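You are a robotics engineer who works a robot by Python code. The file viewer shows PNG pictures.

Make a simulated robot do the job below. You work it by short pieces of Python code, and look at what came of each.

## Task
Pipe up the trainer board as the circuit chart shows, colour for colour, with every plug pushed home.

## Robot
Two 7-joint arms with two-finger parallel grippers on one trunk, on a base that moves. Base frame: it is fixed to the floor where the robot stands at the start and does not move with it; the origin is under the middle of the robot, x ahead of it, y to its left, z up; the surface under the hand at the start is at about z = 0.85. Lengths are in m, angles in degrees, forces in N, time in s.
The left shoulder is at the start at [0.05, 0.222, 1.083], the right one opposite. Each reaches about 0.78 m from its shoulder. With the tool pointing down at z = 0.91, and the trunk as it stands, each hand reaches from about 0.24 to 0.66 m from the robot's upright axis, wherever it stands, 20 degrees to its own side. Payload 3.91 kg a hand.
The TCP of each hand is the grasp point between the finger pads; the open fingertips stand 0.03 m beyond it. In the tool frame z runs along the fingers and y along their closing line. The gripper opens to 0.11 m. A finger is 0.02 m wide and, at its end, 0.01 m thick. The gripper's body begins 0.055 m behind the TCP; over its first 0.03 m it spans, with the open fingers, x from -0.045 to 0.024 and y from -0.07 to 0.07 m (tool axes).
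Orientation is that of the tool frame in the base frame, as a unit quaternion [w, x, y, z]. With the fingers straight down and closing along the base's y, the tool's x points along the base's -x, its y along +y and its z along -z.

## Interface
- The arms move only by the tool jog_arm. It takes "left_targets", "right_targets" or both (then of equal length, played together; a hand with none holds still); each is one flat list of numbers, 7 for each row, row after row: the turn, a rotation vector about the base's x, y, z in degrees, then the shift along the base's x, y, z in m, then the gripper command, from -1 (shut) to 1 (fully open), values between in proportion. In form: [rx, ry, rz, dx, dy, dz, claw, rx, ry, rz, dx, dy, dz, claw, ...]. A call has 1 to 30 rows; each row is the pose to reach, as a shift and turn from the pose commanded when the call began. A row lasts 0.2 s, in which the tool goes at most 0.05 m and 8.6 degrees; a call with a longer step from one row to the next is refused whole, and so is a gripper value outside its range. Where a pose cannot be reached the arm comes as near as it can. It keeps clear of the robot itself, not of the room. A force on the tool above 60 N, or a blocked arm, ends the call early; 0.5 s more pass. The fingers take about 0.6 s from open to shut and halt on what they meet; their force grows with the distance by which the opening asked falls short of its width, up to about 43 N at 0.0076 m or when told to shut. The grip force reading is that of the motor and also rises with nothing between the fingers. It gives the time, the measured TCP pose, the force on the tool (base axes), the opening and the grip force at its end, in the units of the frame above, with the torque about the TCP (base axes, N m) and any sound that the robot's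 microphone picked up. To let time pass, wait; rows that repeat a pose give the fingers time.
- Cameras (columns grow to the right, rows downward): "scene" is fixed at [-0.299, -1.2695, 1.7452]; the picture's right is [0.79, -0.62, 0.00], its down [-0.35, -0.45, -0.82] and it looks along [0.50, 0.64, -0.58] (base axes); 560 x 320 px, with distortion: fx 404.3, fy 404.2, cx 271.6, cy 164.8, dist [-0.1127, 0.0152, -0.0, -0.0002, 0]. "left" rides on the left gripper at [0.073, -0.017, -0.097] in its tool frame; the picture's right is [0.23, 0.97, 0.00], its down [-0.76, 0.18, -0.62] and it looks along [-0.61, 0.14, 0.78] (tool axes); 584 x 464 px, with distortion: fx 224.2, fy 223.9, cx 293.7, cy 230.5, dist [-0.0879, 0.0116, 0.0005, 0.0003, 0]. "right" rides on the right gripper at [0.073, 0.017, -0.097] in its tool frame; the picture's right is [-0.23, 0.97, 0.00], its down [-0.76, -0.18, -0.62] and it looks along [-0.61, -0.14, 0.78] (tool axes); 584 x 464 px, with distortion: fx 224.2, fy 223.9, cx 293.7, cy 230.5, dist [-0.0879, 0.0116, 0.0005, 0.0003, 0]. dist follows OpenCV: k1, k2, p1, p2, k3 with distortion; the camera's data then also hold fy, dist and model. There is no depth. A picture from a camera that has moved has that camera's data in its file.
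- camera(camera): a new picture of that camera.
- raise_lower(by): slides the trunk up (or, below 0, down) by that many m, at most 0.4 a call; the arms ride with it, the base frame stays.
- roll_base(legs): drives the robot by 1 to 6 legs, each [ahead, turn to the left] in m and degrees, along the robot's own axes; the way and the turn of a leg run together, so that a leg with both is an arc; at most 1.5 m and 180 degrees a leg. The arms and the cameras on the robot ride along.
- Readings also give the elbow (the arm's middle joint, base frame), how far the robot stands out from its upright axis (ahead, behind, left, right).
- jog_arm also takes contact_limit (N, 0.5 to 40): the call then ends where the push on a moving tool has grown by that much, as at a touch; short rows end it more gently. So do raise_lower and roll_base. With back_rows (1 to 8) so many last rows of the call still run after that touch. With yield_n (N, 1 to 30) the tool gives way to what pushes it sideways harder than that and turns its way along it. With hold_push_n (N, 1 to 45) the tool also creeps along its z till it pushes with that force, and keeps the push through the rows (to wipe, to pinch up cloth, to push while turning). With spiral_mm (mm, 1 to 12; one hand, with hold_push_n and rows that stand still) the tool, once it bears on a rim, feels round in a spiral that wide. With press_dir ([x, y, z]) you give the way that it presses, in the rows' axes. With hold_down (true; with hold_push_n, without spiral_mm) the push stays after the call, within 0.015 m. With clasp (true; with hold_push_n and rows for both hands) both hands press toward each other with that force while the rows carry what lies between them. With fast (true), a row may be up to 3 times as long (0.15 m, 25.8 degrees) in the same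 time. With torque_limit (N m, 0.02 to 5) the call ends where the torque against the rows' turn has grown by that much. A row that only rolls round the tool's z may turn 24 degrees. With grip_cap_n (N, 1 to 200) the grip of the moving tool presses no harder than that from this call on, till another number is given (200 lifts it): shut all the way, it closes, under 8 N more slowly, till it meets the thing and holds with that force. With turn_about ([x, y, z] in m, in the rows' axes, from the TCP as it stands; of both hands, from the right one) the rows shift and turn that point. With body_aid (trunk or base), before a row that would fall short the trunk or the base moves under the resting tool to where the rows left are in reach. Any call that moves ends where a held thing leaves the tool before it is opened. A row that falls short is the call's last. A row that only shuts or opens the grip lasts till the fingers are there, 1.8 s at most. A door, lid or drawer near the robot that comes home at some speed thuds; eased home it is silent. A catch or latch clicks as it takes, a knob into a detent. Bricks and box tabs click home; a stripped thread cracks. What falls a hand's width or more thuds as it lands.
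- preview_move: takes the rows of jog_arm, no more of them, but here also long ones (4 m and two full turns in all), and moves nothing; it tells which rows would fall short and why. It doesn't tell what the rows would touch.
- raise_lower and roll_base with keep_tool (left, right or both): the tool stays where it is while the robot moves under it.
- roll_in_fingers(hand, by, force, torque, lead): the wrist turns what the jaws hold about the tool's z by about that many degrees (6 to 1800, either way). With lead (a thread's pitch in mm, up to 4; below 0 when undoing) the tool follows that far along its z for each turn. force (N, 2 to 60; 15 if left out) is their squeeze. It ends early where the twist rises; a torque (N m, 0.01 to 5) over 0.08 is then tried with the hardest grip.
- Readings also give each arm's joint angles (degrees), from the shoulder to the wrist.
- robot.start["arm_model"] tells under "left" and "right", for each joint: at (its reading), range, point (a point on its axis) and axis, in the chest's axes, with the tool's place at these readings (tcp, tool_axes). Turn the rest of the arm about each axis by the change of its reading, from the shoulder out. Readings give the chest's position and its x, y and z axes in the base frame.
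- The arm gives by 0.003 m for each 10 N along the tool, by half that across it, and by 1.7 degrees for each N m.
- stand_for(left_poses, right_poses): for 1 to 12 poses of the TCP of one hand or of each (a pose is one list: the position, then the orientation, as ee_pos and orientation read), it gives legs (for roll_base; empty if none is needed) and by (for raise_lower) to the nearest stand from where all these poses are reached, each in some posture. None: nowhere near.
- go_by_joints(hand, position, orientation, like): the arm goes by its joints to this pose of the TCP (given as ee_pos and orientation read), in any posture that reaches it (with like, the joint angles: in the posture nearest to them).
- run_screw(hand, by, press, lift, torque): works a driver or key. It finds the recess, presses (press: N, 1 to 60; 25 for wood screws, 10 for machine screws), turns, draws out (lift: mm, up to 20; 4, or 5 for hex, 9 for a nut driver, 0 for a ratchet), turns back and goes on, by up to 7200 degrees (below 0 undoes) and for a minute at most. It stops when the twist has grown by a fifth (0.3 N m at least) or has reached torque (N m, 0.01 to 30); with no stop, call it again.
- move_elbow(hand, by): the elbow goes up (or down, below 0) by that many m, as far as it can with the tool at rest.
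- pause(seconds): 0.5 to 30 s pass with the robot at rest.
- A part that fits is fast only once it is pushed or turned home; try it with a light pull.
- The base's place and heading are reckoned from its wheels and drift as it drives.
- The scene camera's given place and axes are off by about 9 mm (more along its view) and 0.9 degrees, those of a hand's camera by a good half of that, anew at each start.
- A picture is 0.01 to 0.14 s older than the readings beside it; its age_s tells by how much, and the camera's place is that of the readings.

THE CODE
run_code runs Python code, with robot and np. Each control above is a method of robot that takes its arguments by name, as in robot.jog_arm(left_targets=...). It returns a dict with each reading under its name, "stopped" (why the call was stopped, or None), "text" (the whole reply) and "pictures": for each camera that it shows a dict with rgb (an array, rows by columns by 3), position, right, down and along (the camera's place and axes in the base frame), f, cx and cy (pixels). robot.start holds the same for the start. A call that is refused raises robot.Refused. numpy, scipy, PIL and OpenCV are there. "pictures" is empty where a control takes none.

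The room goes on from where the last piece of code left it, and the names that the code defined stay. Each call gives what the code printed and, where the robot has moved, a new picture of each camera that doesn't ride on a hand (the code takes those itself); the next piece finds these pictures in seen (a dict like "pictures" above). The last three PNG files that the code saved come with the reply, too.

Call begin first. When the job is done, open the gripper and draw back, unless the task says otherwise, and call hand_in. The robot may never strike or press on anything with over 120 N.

Request:
begin()

```text
The code runs in /workdir/runs/start0.
time_s: 0.0
left_ee_pos: [0.4443, 0.0549, 1.2163]
left_orientation: [0.0, 0.0, 1.0, 0.0]
left_ft_force: [-0.6, -0.4, 0.0]
left_moment: [0.04, -0.01, 0.01]
left_finger_gap: 0.11
left_grasp_force: 0.1
left_joint angles: [130.5, 9.0, -92.0, 55.3, -57.6, 115.2, -126.9]
left_elbow: [0.2734, 0.2477, 1.2758]
right_ee_pos: [0.3542, -0.2385, 1.1783]
right_orientation: [0.0, 0.0, 1.0, 0.001]
right_ft_force: [0.4, 0.9, -0.3]
right_moment: [-0.02, -0.01, -0.02]
right_finger_gap: 0.1096
right_grasp_force: 0.0
right_joint angles: [-14.7, 139.9, 44.1, 97.3, -39.2, 98.9, -141.9]
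right_elbow: [0.1223, -0.401, 1.3079]
trunk travel left (down, up): [-0.325, 0.157]
robot x, y, heading: [0.0031, -0.0024, 0.3]
stands out: [0.492, 0.293, 0.313, 0.478]
chest position: [-0.0001, -0.0007, 1.0842]
chest axes: [[1.0, 0.0, 0.0], [0.0, 1.0, 0.0], [0.0, 0.0, 1.0]]
at 0 s; pictures: scene
```

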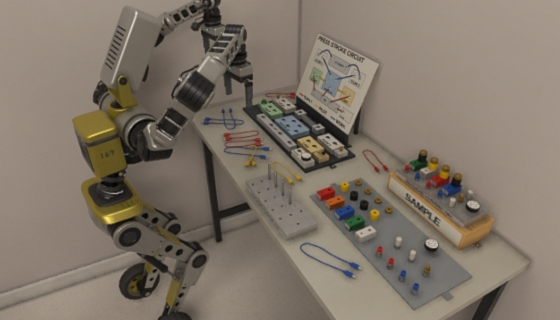

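```python
import cv2, json
from PIL import Image
print(robot.start.keys())
print(robot.start['text'])
def save(p,name,scale=2):
    im=Image.fromarray(p['rgb'])
    if scale!=1: im=im.resize((int(im.width*scale),int(im.height*scale)),Image.LANCZOS)
    im.save(name)
P={}
for c in ['scene','left','right']:
    r=robot.camera(camera=c)
    p=r['pictures'][c]; P[c]=p
    print({k:v for k,v in p.items() if k!='rgb'})
    save(p,c+'.png',2 if c!='scene' else 3)
print(robot.start['arm_model'])
```

```text
dict_keys(['stopped', 'text', 'time_s', 'left_ee_pos', 'left_orientation', 'left_ft_force', 'left_moment', 'left_finger_gap', 'left_grasp_force', 'left_joint angles', 'left_elbow', 'right_ee_pos', 'right_orientation', 'right_ft_force', 'right_moment', 'right_finger_gap', 'right_grasp_force', 'right_joint angles', 'right_elbow', 'trunk travel left (down, up)', 'robot x, y, heading', 'stands out', 'chest position', 'chest axes', 'pictures', 'arm_model'])
time_s: 0.0
left_ee_pos: [0.4443, 0.0549, 1.2163]
left_orientation: [0.0, 0.0, 1.0, 0.0]
left_ft_force: [-0.6, -0.4, 0.0]
left_moment: [0.04, -0.01, 0.01]
left_finger_gap: 0.11
left_grasp_force: 0.1
left_joint angles: [130.5, 9.0, -92.0, 55.3, -57.6, 115.2, -126.9]
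left_elbow: [0.2734, 0.2477, 1.2758]
right_ee_pos: [0.3542, -0.2385, 1.1783]
right_orientation: [0.0, 0.0, 1.0, 0.001]
right_ft_force: [0.4, 0.9, -0.3]
right_moment: [-0.02, -0.01, -0.02]
right_finger_gap: 0.1096
right_grasp_force: 0.0
right_joint angles: [-14.7, 139.9, 44.1, 97.3, -39.2, 98.9, -141.9]
right_elbow: [0.1223, -0.401, 1.3079]
trunk travel left (down, up): [-0.325, 0.157]
robot x, y, heading: [0.0031, -0.0024, 0.3]
stands out: [0.492, 0.293, 0.313, 0.478]
chest position: [-0.0001, -0.0007, 1.0842]
chest axes: [[1.0, 0.0, 0.0], [0.0, 1.0, 0.0], [0.0, 0.0, 1.0]]
{'position': array([-0.299 , -1.2695,  1.7452]), 'right': array([ 0.7881, -0.6156,  0.    ]), 'down': array([-0.3543, -0.4536, -0.8178]), 'along': array([ 0.5034,  0.6445, -0.5755]), 'f': 404.3, 'cx': 271.6, 'cy': 164.8, 'fy': 404.2, 'dist': array([-0.1127,  0.0152, -0.    , -0.0002,  0.    ]), 'model': 'radial', 'age_s': 0.051}
{'position': array([0.37  , 0.0392, 1.3158]), 'right': array([-0.2292,  0.9734, -0.0019]), 'down': array([0.7597, 0.1802, 0.6248]), 'along': array([ 0.6085,  0.1417, -0.7807]), 'f': 224.2, 'cx': 293.7, 'cy': 230.5, 'fy': 223.9, 'dist': array([-0.0879,  0.0116,  0.0005,  0.0003,  0.    ]), 'model': 'radial', 'age_s': 0.027}
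{'position': array([ 0.2804, -0.222 ,  1.2752]), 'right': array([ 2.278e-01,  9.738e-01, -1.000e-04]), 'down': array([ 0.7621, -0.1782,  0.6225]), 'along': array([ 0.606 , -0.1418, -0.7827]), 'f': 224.2, 'cx': 293.7, 'cy': 230.5, 'fy': 223.9, 'dist': array([-0.0879,  0.0116,  0.0005,  0.0003,  0.    ]), 'model': 'radial', 'age_s': 0.05}
{'left': {'at': [130.47, 8.99, -92.02, 55.31, -57.65, 115.16, -126.92], 'range': [[-66.0, 170.0], [-23.0, 147.0], [-147.0, 147.0], [2.0, 144.0], [-164.0, 164.0], [-115.0, 115.0], [-172.0, 172.0]], 'point': [[0.05, 0.1578, 0.0], [0.05, 0.2222, 0.0], [0.1171, 0.2362, 0.0572], [0.2764, 0.249, 0.1923], [0.3373, 0.1962, 0.2413], [0.4439, 0.0547, 0.3247], [0.444, 0.0547, 0.2697]], 'axis': [[0.0, -1.0, 0.0], [-0.6491, 0.0, 0.7607], [-0.7514, -0.1563, -0.6411], [0.6445, 0.0348, -0.7638], [-0.5442, 0.7226, -0.4263], [0.7986, 0.6018, 0.0006], [-0.0012, 0.0006, 1.0]], 'slides': [False, False, False, False, False, False, False], 'tcp': [0.4441, 0.0546, 0.1347], 'tool_axes': [[-1.0, -0.0014, -0.0012], [-0.0014, 1.0, -0.0006], [0.0012, -0.0006, -1.0]]}, 'right': {'at': [-14.74, 139.9, 44.07, 97.31, -39.21, 98.86, -141.88], 'range': [[-66.0, 170.0], [-23.0, 147.0], [-147.0, 147.0], [2.0, 144.0], [-164.0, 164.0], [-115.0, 115.0], [-172.0, 172.0]], 'point': [[0.05, -0.1578, 0.0], [0.05, -0.2222, 0.0], [0.0674, -0.2797, 0.066], [0.1241, -0.4033, 0.2252], [0.2017, -0.3585, 0.2547], [0.354, -0.2391, 0.2849], [0.354, -0.2391, 0.2299]], 'axis': [[0.0, -1.0, 0.0], [-0.9671, 0.0, 0.2545], [0.1947, -0.6441, 0.7398], [-0.5548, 0.5496, 0.6245], [0.7775, 0.6097, 0.1542], [-0.6171, 0.7869, -0.0001], [0.0002, 0.0, -1.0]], 'slides': [False, False, False, False, False, False, False], 'tcp': [0.354, -0.2391, 0.0949], 'tool_axes': [[-1.0, 0.0004, -0.0002], [0.0004, 1.0, 0.0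], [0.0002, 0.0, -1.0]]}}
at 0 s; pictures: scene.png, left.png, right.png
```

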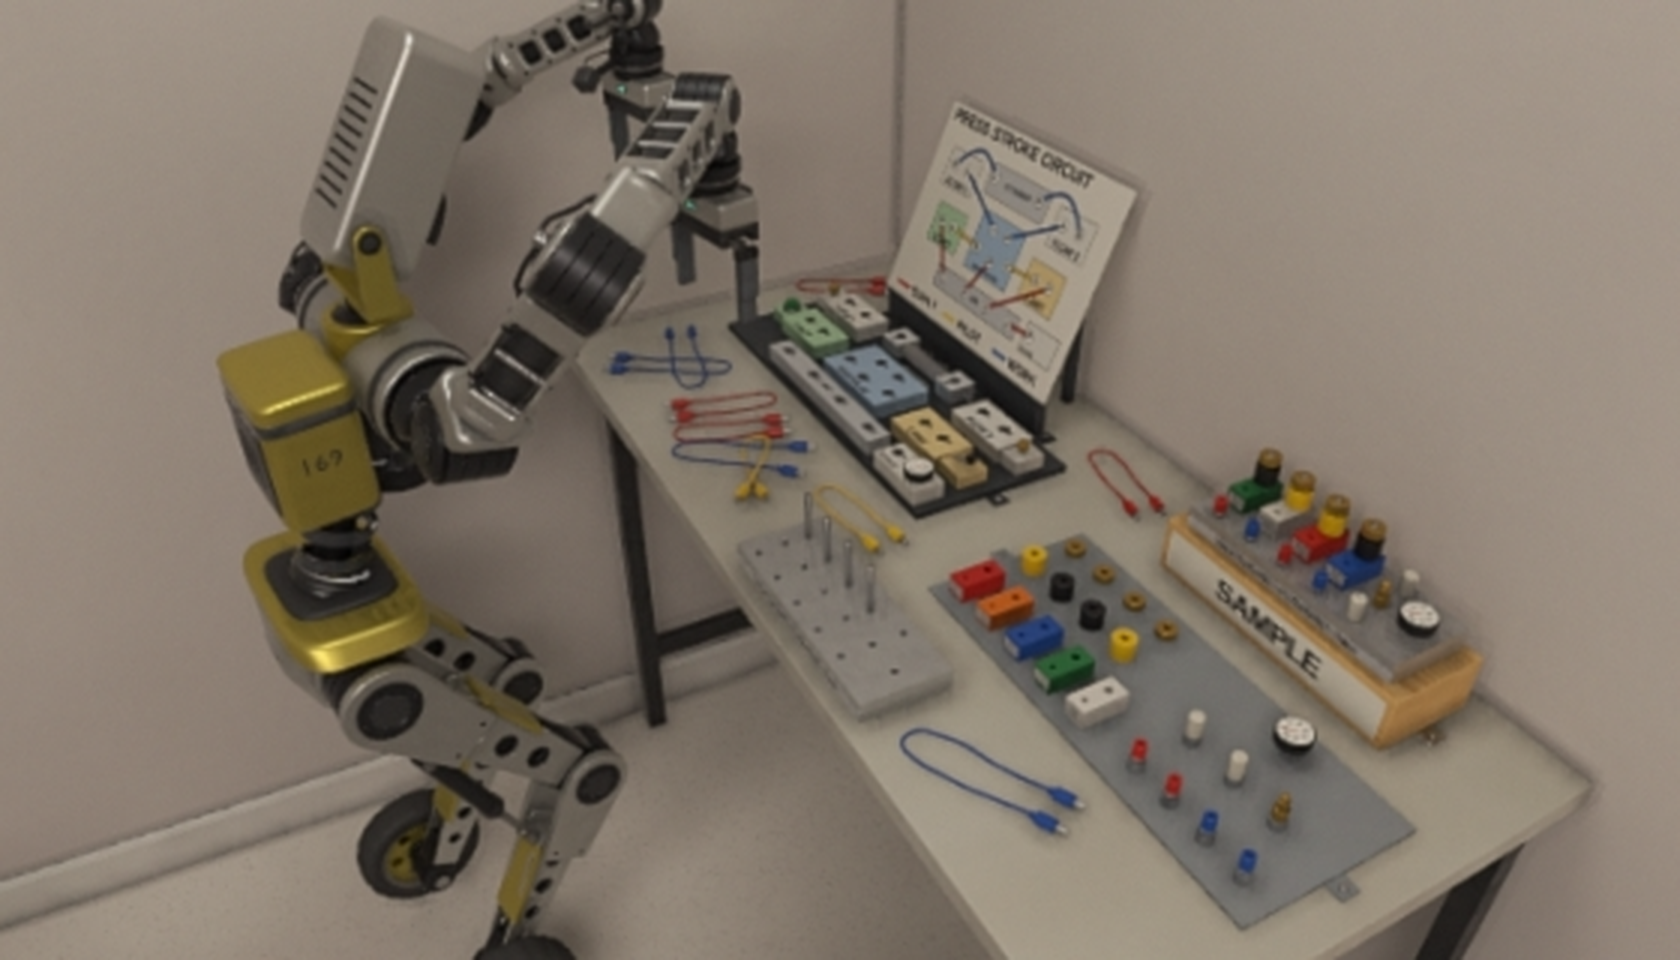

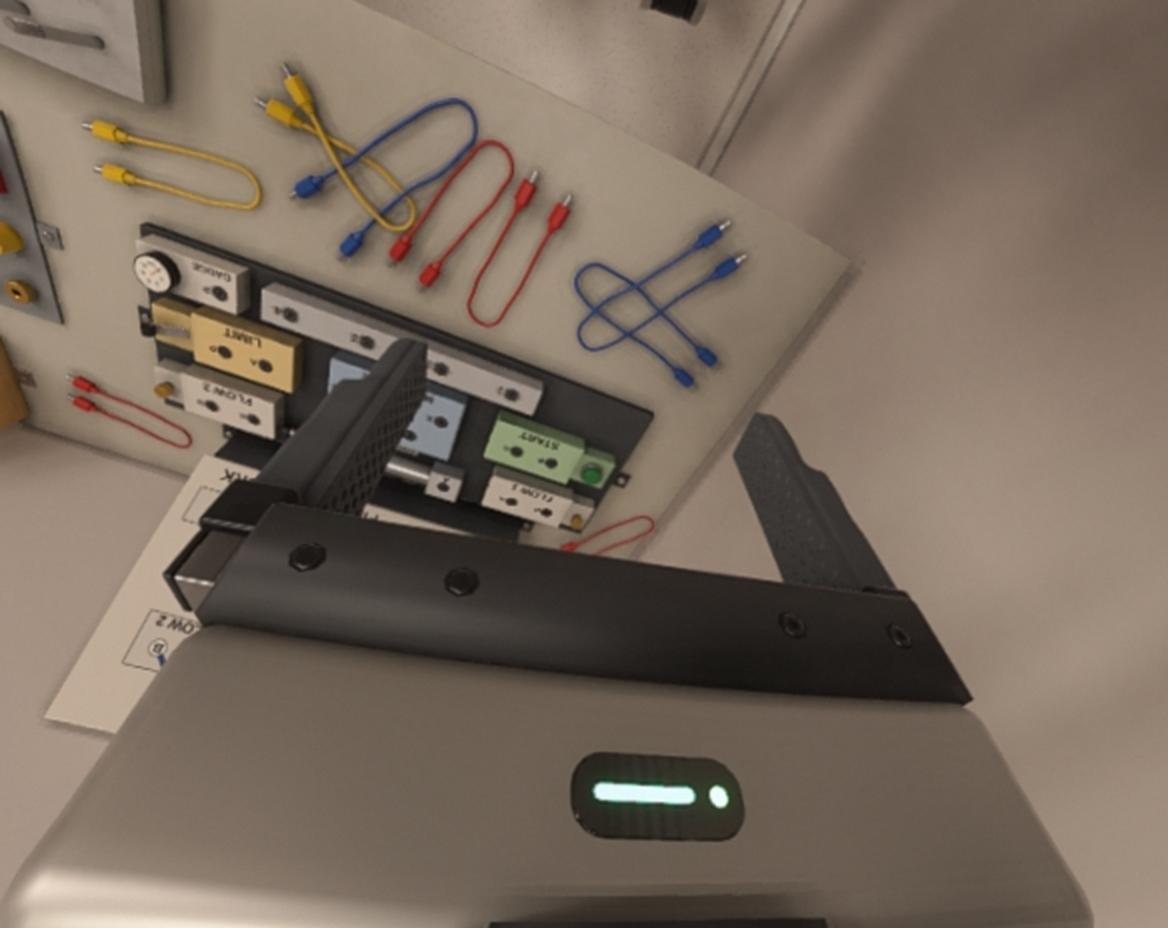

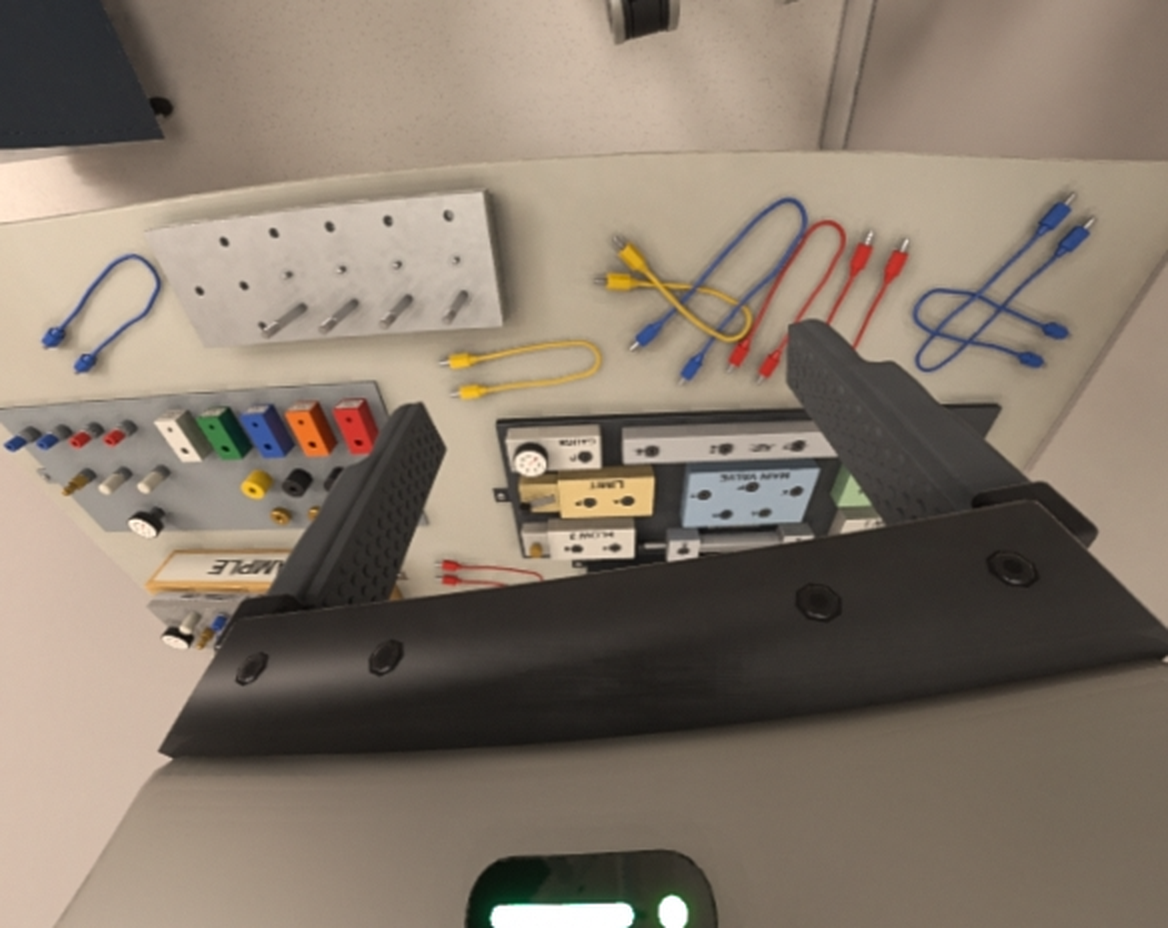

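```python
from scipy.spatial.transform import Rotation as Rot
import time
def Kd(p): 
    return np.array([[p['f'],0,p['cx']],[0,p['fy'],p['cy']],[0,0,1.]]), np.array(p['dist'],float)
def camR(p): return np.array([p['right'],p['down'],p['along']],float)
def proj(p,X):
    X=np.atleast_2d(np.array(X,float))
    c=(X-p['position'])@camR(p).T
    z=c[:,2]; x=c[:,0]/z; y=c[:,1]/z
    k1,k2,p1,p2,k3=p['dist']; r2=x*x+y*y
    d=1+k1*r2+k2*r2**2+k3*r2**3
    xd=x*d+2*p1*x*y+p2*(r2+2*x*x); yd=y*d+p1*(r2+2*y*y)+2*p2*x*y
    uv=np.stack([xd*p['f']+p['cx'],yd*p['fy']+p['cy']],1)
    uv[(z<=0.005)|(r2>6)]=-1e4
    return uv
def ray(p,uv):
    K,D=Kd(p)
    n=cv2.undistortPointsIter(np.array(uv,float).reshape(-1,1,2),K,D,None,None,(3,100,1e-9)).reshape(-1,2)
    d=np.c_[n,np.ones(len(n))]@camR(p)
    return d/np.linalg.norm(d,axis=1,keepdims=True)
def onz(p,uv,z):
    d=ray(p,uv); t=(z-p['position'][2])/d[:,2]
    return p['position']+d*t[:,None]
def tri(obs):
    A=np.zeros((3,3)); b=np.zeros(3)
    for p,uv in obs:
        d=ray(p,uv)[0]; M=np.eye(3)-np.outer(d,d); A+=M; b+=M@p['position']
    X=np.linalg.solve(A,b)
    return X,[np.round(proj(p,X)[0]-np.array(uv),1) for p,uv in obs]
def ortho(p,z,x0,x1,y0,y1,res=0.0006,grid=0.05,name=None):
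    # picture: up = +x, left = +y
    xs=np.arange(x1,x0,-res); ys=np.arange(y1,y0,-res)
    Y,X=np.meshgrid(ys,xs)
    uv=proj(p,np.c_[X.ravel(),Y.ravel(),np.full(X.size,z)]).astype(np.float32).reshape(X.shape+(2,))
    im=cv2.remap(p['rgb'],uv[...,0],uv[...,1],cv2.INTER_CUBIC)
    im=np.ascontiguousarray(im)
    if grid:
        for x in np.arange(np.ceil(x0/grid)*grid,x1,grid):
            r=int(round((x1-x)/res)); cv2.line(im,(0,r),(12,r),(255,255,255),1); cv2.putText(im,'%.2f'%x,(14,r+4),0,0.4,(255,0,255),1)
            for y in np.arange(np.ceil(y0/grid)*grid,y1,grid):
                c=int(round((y1-y)/res)); cv2.drawMarker(im,(c,r),(0,255,255),cv2.MARKER_CROSS,5,1)
        for y in np.arange(np.ceil(y0/grid)*grid,y1,grid):
            c=int(round((y1-y)/res)); cv2.putText(im,'%.2f'%y,(c-15,12),0,0.4,(255,0,255),1)
    if name: Image.fromarray(im).save(name)
    return im
ortho(P['left'],0.85,0.2,0.8,-0.45,0.5,name='a.png',res=0.0007)
ortho(P['right'],0.85,0.2,0.8,-0.45,0.5,name='b.png',res=0.0007)
ortho(P['scene'],0.85,0.15,0.85,-1.0,0.5,name='c.png',res=0.001)
```

```text
at 0 s; pictures: a.png, b.png, c.png
```

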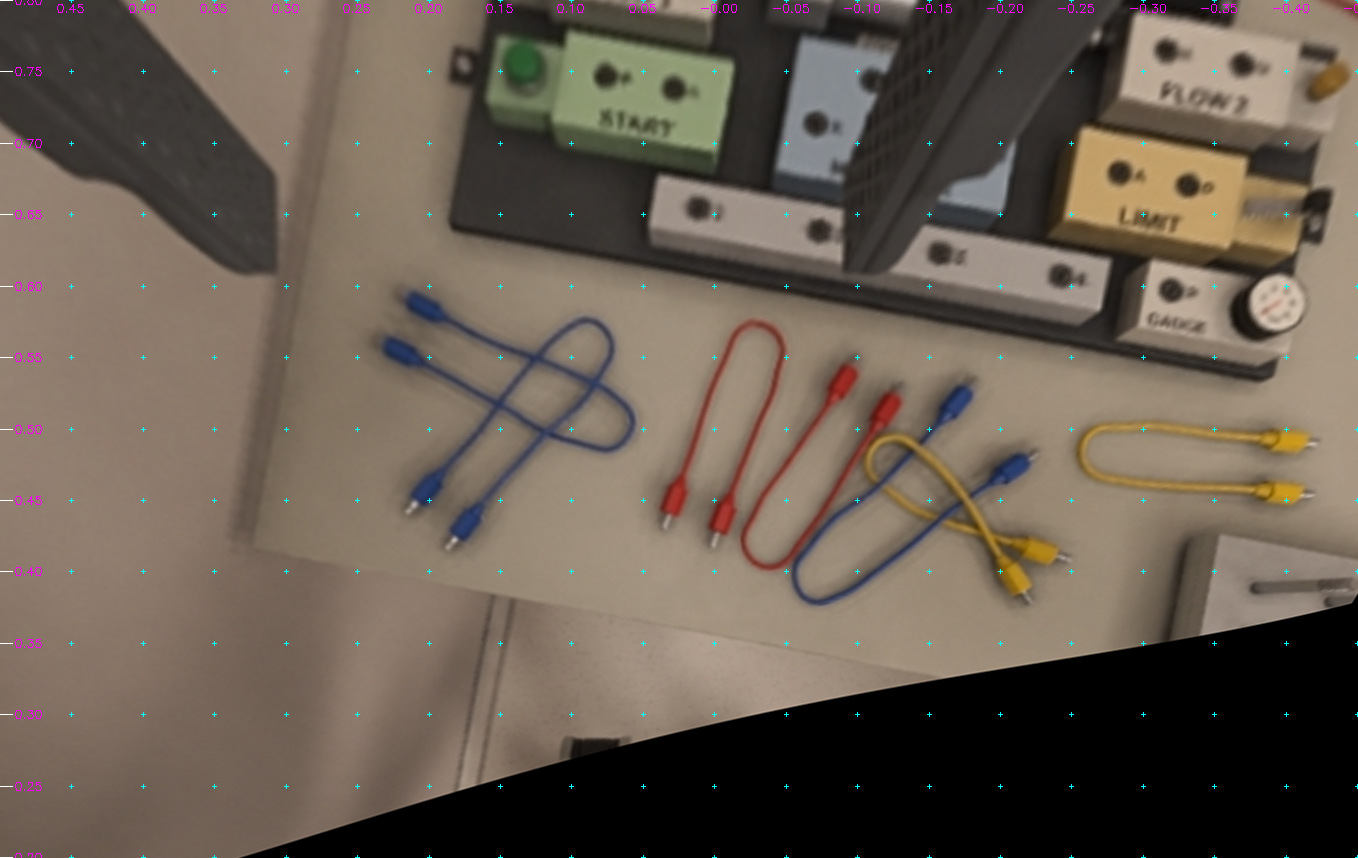

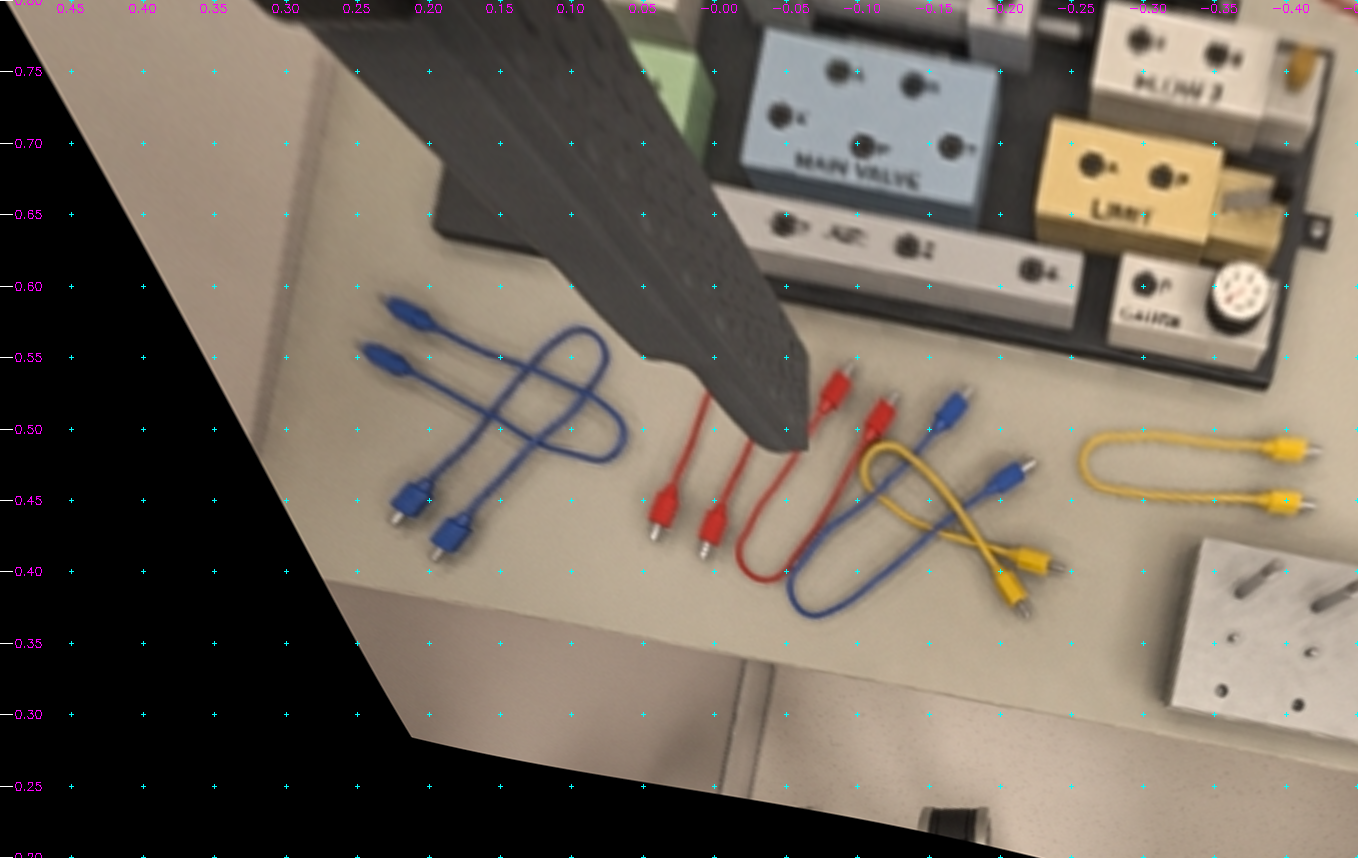

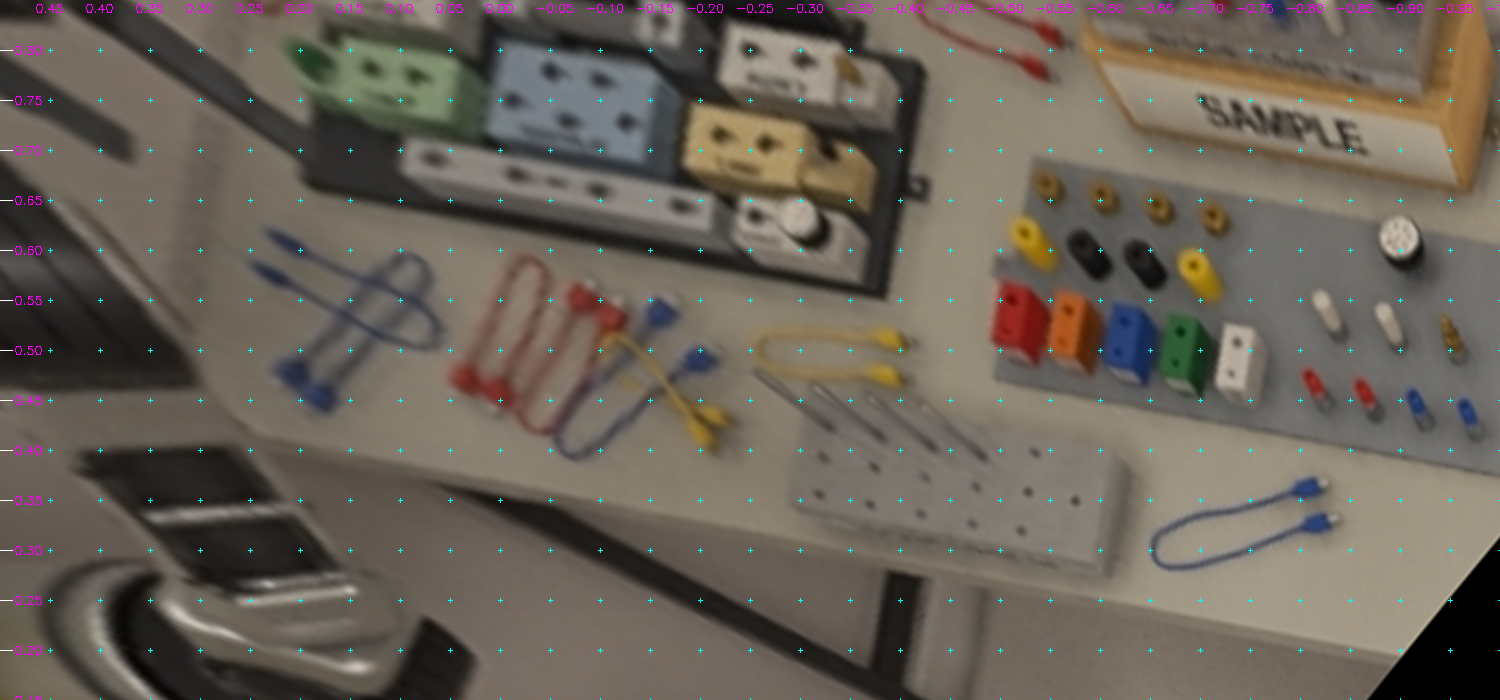

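```python
print(tri([(P['scene'],(1138/3-.33,190/3-.33)),(P['left'],(47/2-.25,717/2-.25))]))
print(tri([(P['scene'],(1048/3-.33,402/3-.33)),(P['left'],(205/2-.25,455/2-.25))]))
ST=dict(robot.start)
CL={'left':1.0,'right':1.0}
def upd(r):
    for k,v in r.items():
        if k!='pictures': ST[k]=v
    return r
def q2R(q): return Rot.from_quat([q[1],q[2],q[3],q[0]]).as_matrix()
def R2q(R):
    q=Rot.from_matrix(R).as_quat(); return [float(q[3]),float(q[0]),float(q[1]),float(q[2])]
def pose(h): return np.array(ST[h+'_ee_pos'],float), q2R(ST[h+'_orientation'])
def unit(v): v=np.array(v,float); return v/np.linalg.norm(v)
def Rzy(z,y):
    z=unit(z); y=np.array(y,float); y=unit(y-z*(y@z)); return np.c_[np.cross(y,z),y,z]
def RZ(a): return Rot.from_euler('z',a,degrees=True).as_matrix()
def RY(a): return Rot.from_euler('y',a,degrees=True).as_matrix()
def RX(a): return Rot.from_euler('x',a,degrees=True).as_matrix()
R0=np.diag([-1.,1,-1])
def Rt(yaw=0,pitch=0,roll=0):
    # pitch>0: fingers point forward (along heading yaw)
    return RZ(yaw)@RY(-pitch)@RX(roll)@R0
def rows_to(h,wps,claw=None,step=0.04,astep=7.5,start=None):
    p0,Rs=pose(h) if start is None else start
    rows=[]; pa,Ra=p0,Rs
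    c=CL[h] if claw is None else claw
    for pb,Rb in wps:
        pb=np.array(pb,float); Rb=Ra if Rb is None else Rb
        rv=Rot.from_matrix(Rb@Ra.T).as_rotvec()
        n=max(1,int(np.ceil(max(np.linalg.norm(pb-pa)/step,np.degrees(np.linalg.norm(rv))/astep))))
        for i in range(1,n+1):
            t=i/n; Ri=Rot.from_rotvec(rv*t).as_matrix()@Ra
            rows.append(list(Rot.from_matrix(Ri@Rs.T).as_rotvec(degrees=True))+list(pa+(pb-pa)*t-p0)+[c])
        pa,Ra=pb,Rb
    return rows
def flat(rows): return [float(x) for r in rows for x in r]
def prev(h,wps,**k):
    rows=rows_to(h,wps,**k)
    if len(rows)>30: rows=rows_to(h,wps,step=0.15,astep=25)
    r=robot.preview_move(**{h+'_targets':flat(rows)}); print(r['text']); return r
def brief(h):
    p,R=pose(h)
    print(h,'p',np.round(p,4),'z',np.round(R[:,2],3),'y',np.round(R[:,1],3),'F',ST[h+'_ft_force'],'gap',ST[h+'_finger_gap'],'gf',ST[h+'_grasp_force'],'J',ST[h+'_joint angles'],'stop',ST.get('stopped'))
prev('right',[([0.55,-0.15,1.17],Rt(-10,25))])
```

```text
(array([ 0.91125216, -0.37680818,  1.18741373]), [array([-0.5,  2. ]), array([-2. ,  4.3])])
(array([ 0.80165809, -0.35825216,  0.90691011]), [array([-1.5,  2. ]), array([-1.5,  3.7])])
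right hand would fall short: row 5, 6 (row 5: joint 2 at its end (1 is at the shoulder); short by 0.029 m and 4.0 degrees; another posture of the arm reaches the last pose; with body_aid the robot looks for a place from which the rows are in reach)
at 0 s; pictures: scene
```

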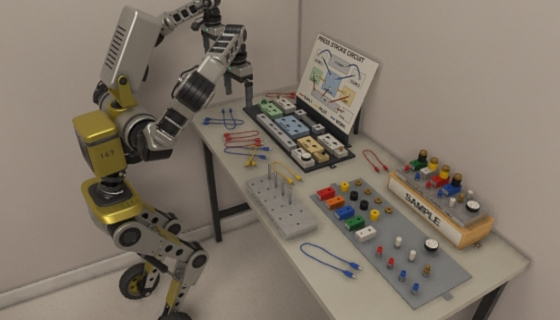

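```python
AM=robot.start['arm_model']
from scipy.optimize import least_squares
def fk(h,q,full=False):
    m=AM[h]; R=np.eye(3); t=np.zeros(3); pts=[]; axs=[]
    for i in range(7):
        a=unit(m['axis'][i]); p=np.array(m['point'][i])
        pts.append(R@p+t); axs.append(R@a)
        Ri=Rot.from_rotvec(a*np.radians(q[i]-m['at'][i])).as_matrix()
        t=R@(p-Ri@p)+t; R=R@Ri
    tp=R@np.array(m['tcp'])+t; TR=R@np.array(m['tool_axes']).T
    if full: return tp,TR,np.array(pts),np.array(axs)
    return tp,TR
def chest(): return np.array(ST['chest position'],float), np.array(ST['chest axes'],float).T
def ik(h,p,R,q0,ch=None,margin=3,w=0.0005):
    cp,cR=chest() if ch is None else ch
    pl=cR.T@(np.array(p)-cp); Rl=cR.T@R
    rg=np.array(AM[h]['range']); lo=rg[:,0]+margin; hi=rg[:,1]-margin
    mid=(lo+hi)/2; half=(hi-lo)/2
    def f(q):
        tp,TR=fk(h,q)
        return np.r_[tp-pl,0.2*Rot.from_matrix(TR@Rl.T).as_rotvec(),w*((q-mid)/half)**3]
    def J(q):
        tp,TR,pts,axs=fk(h,q,True)
        Jv=np.cross(axs,tp-pts).T; 
        return np.r_[Jv*np.pi/180,0.2*axs.T*np.pi/180,np.diag(w*3*((q-mid)/half)**2/half)]
    s=least_squares(f,np.clip(q0,lo+.1,hi-.1),jac=J,bounds=(lo,hi),x_scale=30,max_nfev=60)
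    e=f(s.x)
    return s.x,np.linalg.norm(e[:6])
def iks(h,p,R,n=12,ch=None,seed=0):
    rg=np.array(AM[h]['range']); out=[]; rs=np.random.RandomState(seed)
    for i in range(n):
        q,e=ik(h,p,R,rs.uniform(rg[:,0],rg[:,1]),ch)
        if e<0.002 and not any(np.abs(q-o).max()<15 for o in out): out.append(q)
    return out
for h in ['left','right']:
    print(h)
    for q in ([0,0,0,2,0,0,0],[30,10,0,70,0,0,0]):
        tp,TR,pts,axs=fk(h,q,True); print(np.round(tp,3),np.round(TR.T,2).tolist()); print(np.round(pts,3).tolist()); print(np.round(axs,2).tolist())
t=time.time()
for q in iks('right',[0.55,-0.15,1.17],Rt(-10,25)): print(np.round(q),np.round(fk('right',q,True)[2][3],2))
print(time.time()-t)
for q in iks('right',[0.45,-0.2,0.88],Rt(0,0)): print(np.round(q),np.round(fk('right',q,True)[2][3],2))
```

```text
left
[ 0.067  0.222 -0.776] [[-1.0, -0.0, -0.03], [-0.0, 1.0, 0.0], [0.03, 0.0, -1.0]]
[[0.05, 0.158, 0.0], [0.05, 0.222, 0.0], [0.05, 0.222, -0.089], [0.07, 0.222, -0.298], [0.053, 0.222, -0.39], [0.06, 0.222, -0.586], [0.062, 0.222, -0.641]]
[[0.0, -1.0, 0.0], [1.0, 0.0, 0.0], [-0.0, -0.0, 1.0], [0.0, -1.0, -0.0], [-0.03, -0.0, 1.0], [0.0, -1.0, -0.0], [-0.03, -0.0, 1.0]]
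[ 0.687  0.306 -0.178] [[0.17, 0.16, -0.97], [-0.09, 0.98, 0.15], [0.98, 0.06, 0.18]]
[[0.05, 0.158, 0.0], [0.05, 0.222, 0.0], [0.094, 0.238, -0.076], [0.214, 0.274, -0.244], [0.308, 0.283, -0.247], [0.5, 0.294, -0.212], [0.554, 0.298, -0.202]]
[[0.0, -1.0, 0.0], [0.87, 0.0, 0.5], [-0.49, -0.17, 0.85], [0.09, -0.98, -0.15], [-0.98, -0.06, -0.18], [0.09, -0.98, -0.15], [-0.98, -0.06, -0.18]]
right
[ 0.067 -0.222 -0.776] [[-1.0, 0.0, -0.03], [0.0, 1.0, -0.0], [0.03, -0.0, -1.0]]
[[0.05, -0.158, 0.0], [0.05, -0.222, 0.0], [0.05, -0.222, -0.089], [0.07, -0.222, -0.298], [0.053, -0.222, -0.391], [0.06, -0.222, -0.586], [0.062, -0.222, -0.641]]
[[0.0, -1.0, 0.0], [-1.0, 0.0, 0.0], [-0.0, -0.0, -1.0], [0.0, -1.0, 0.0], [0.03, -0.0, -1.0], [0.0, -1.0, 0.0], [0.03, -0.0, -1.0]]
[ 0.687 -0.306 -0.178] [[0.17, -0.16, -0.97], [0.09, 0.98, -0.15], [0.98, -0.06, 0.18]]
[[0.05, -0.158, 0.0], [0.05, -0.222, 0.0], [0.094, -0.238, -0.076], [0.214, -0.274, -0.244], [0.308, -0.283, -0.247], [0.5, -0.294, -0.212], [0.554, -0.298, -0.202]]
[[0.0, -1.0, 0.0], [-0.87, 0.0, -0.5], [0.49, -0.17, -0.85], [-0.09, -0.98, 0.15], [0.98, -0.06, 0.18], [-0.09, -0.98, 0.15], [0.98, -0.06, 0.18]]
[ 123.   25.  -92.   71.  -86.   96. -125.] [ 0.28 -0.33  0.15]
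[123.  25. -92.  71.  93. -97.  55.] [ 0.29 -0.33  0.15]
0.6134040355682373
[  96.   46. -100.  102.  -87.   83. -125.] [ 0.27 -0.42  0.02]
[ -61.  143.   48.  102.  -70.   64. -129.] [ 0.27 -0.39  0.11]
[  76.   45.  -74.  102.  -98.   97. -126.] [ 0.27 -0.42 -0.05]
[ 81.  46. -81. 102.  84. -94.  55.] [ 0.27 -0.42 -0.03]
at 0 s; pictures: none, as the robot has not moved
```

```python
def gj(h,p,R,like=None):
    kw=dict(hand=h,position=[float(x) for x in p],orientation=R2q(R))
    if like is not None: kw['like']=[float(x) for x in like]
    r=upd(robot.go_by_joints(**kw)); brief(h); return r
def mv(h,wps,claw=None,step=0.04,astep=7.5,quiet=False,**kw):
    if isinstance(wps,tuple): wps=[wps]
    if claw is not None: CL[h]=claw
    st=pose(h); rows=rows_to(h,wps,step=step,astep=astep)
    base=None
    while rows:
        ch,rows=rows[:30],rows[30:]
        if base is not None:
            Rb=Rot.from_rotvec(base[:3],degrees=True)
            ch2=[list((Rot.from_rotvec(r[:3],degrees=True)*Rb.inv()).as_rotvec(degrees=True))+list(np.array(r[3:6])-base[3:6])+[r[6]] for r in ch]
        else: ch2=ch
        r=upd(robot.jog_arm(**{h+'_targets':flat(ch2)},**kw))
        base=np.array(ch[-1])
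        if r['stopped']: break
    if not quiet or r['stopped']: brief(h)
    return r
for q in iks('right',[0.36,-0.38,1.12],Rt(0,20),n=20): print(np.round(q),np.round(fk('right',q,True)[2][3],2))
for q in iks('left',[0.62,0.0,1.12],Rt(-20,50),n=20): print('L',np.round(q),np.round(fk('left',q,True)[2][3],2))
prev('left',[([0.62,0.0,1.12],Rt(-20,50))])
```

```text
[  11.  113.   18.  112.  -66.   88. -153.] [ 0.05 -0.49  0.12]
[162. -20. 124. 112.  46.  67. 113.] [ 0.15 -0.14  0.27]
[ 124.   80.  -82.  112.  -79.  109. -147.] [ 0.11 -0.51  0.04]
[ 12. 116.  14. 112. 116. -86.  26.] [ 0.04 -0.49  0.13]
[  0. 106.  33. 112. 109. -96.  30.] [ 0.07 -0.51  0.09]
L [ 105.   16.  -82.   74. -112.   67. -137.] [0.33 0.28 0.08]
L [104.  15. -80.  74.  66. -68.  43.] [0.33 0.28 0.07]
L [ 78.  -2. -33.  74.  28. -92.  21.] [ 0.34  0.2  -0.04]
L [ 92.  11. -61.  74.  52. -79.  36.] [0.34 0.26 0.02]
L [  87.    8.  -52.   74. -135.   83. -148.] [ 0.35  0.25 -0.  ]
every row is in reach
at 0 s; pictures: scene
```

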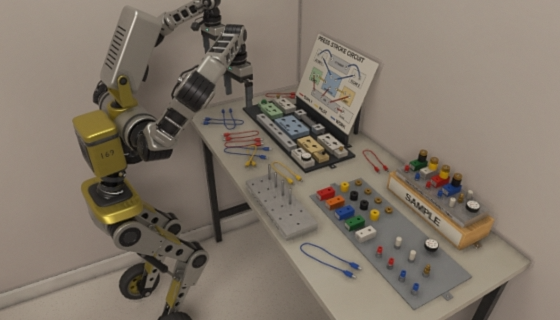

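```python
def cam(c):
    r=robot.camera(camera=c); 
    return r['pictures'][c]
def pers(p,center,size_deg=60,n=1000,name=None,up=(0,0,1),aspect=1.0):
    # undistorted, upright view toward a point
    a=unit(np.array(center)-p['position']); r=unit(np.cross(a,up)); d=np.cross(a,r)
    f=n/2/np.tan(np.radians(size_deg/2)); m=int(n*aspect)
    U,V=np.meshgrid(np.arange(n)-n/2,np.arange(m)-m/2)
    X=p['position']+a+U.reshape(-1,1)/f*r+V.reshape(-1,1)/f*d
    uv=proj(p,X).astype(np.float32).reshape(m,n,2)
    im=cv2.remap(p['rgb'],uv[...,0],uv[...,1],cv2.INTER_CUBIC)
    if name: Image.fromarray(im).save(name)
    return im
mv('left',([0.66,-0.04,1.14],Rt(-20,65)))
p=cam('left'); P['chart1']=p; save(p,'a.png')
pers(p,[0.88,-0.16,1.03],80,1100,'b.png')
```

```text
left p [ 0.6593 -0.0391  1.14  ] z [ 0.849 -0.313 -0.426] y [ 0.345  0.938 -0.   ] F [0.3, 0.4, 0.7] gap 0.11 gf 0.0 J [116.5, 8.2, -106.1, 67.0, -111.9, 42.0, -121.4] stop None
at 3 s; pictures: scene, a.png, b.png
```

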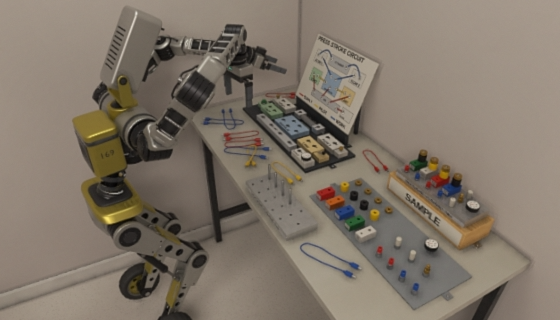

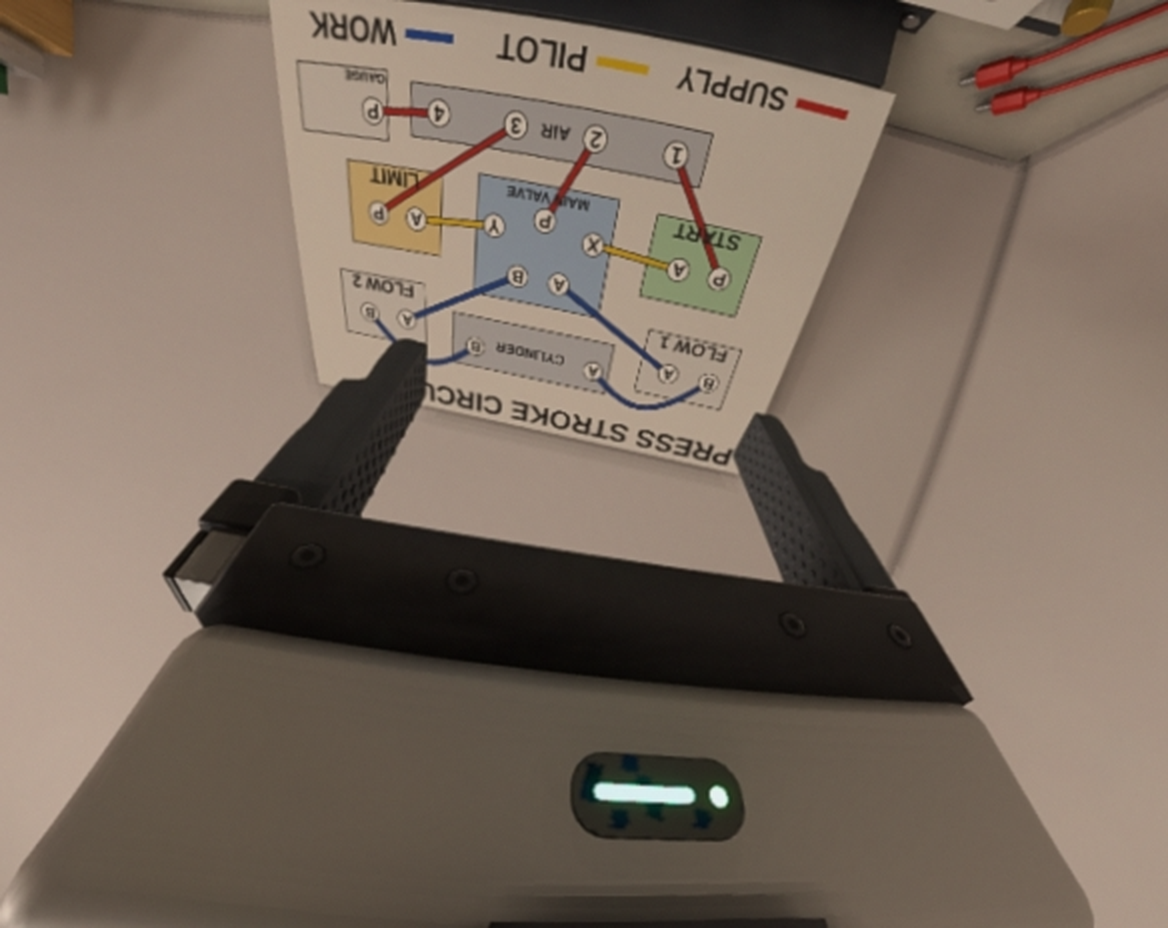

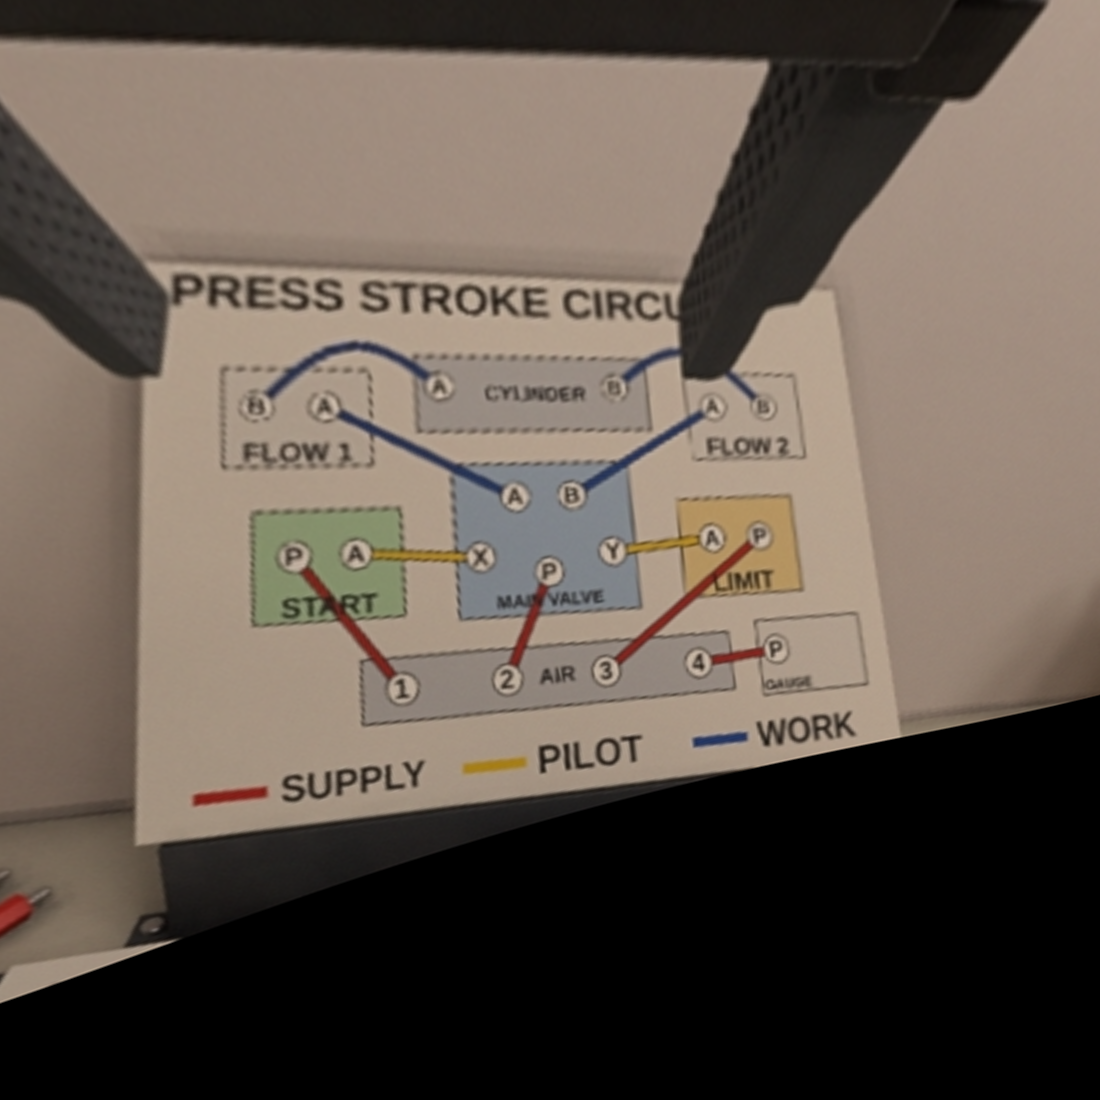

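```python
OBS={'left':[],'right':[]}
def snap(h,name=None,keep=False):
    r=robot.camera(camera=h); p=r['pictures'][h]
    p['h']=h; p['tp'],p['tR']=pose(h)
    if keep: OBS[h].append(p)
    if name: save(p,name)
    return p
mv('left',([0.62,-0.02,1.02],Rt(-10,0)))
p=snap('left','a.png',True)
mv('left',([0.47,0.0,0.95],Rt(-10,0)))
p=snap('left','b.png',True)
p=snap('right','c.png')
```

```text
left p [ 0.6334 -0.027   1.0591] z [ 0.34  -0.104 -0.934] y [ 0.231  0.973 -0.025] F [-0.5, -0.1, 0.4] gap 0.11 gf 0.0 J [106.8, -20.9, -100.3, 4.4, -75.7, 83.8, -167.2] stop None
left p [ 0.4661 -0.0033  0.9545] z [ 0.004  0.004 -1.   ] y [0.169 0.986 0.004] F [-0.5, 1.0, 0.0] gap 0.11 gf 0.1 J [107.8, 9.4, -102.8, 78.7, -71.2, 84.3, -123.2] stop None
at 7 s; pictures: scene, a.png, b.png, c.png
```

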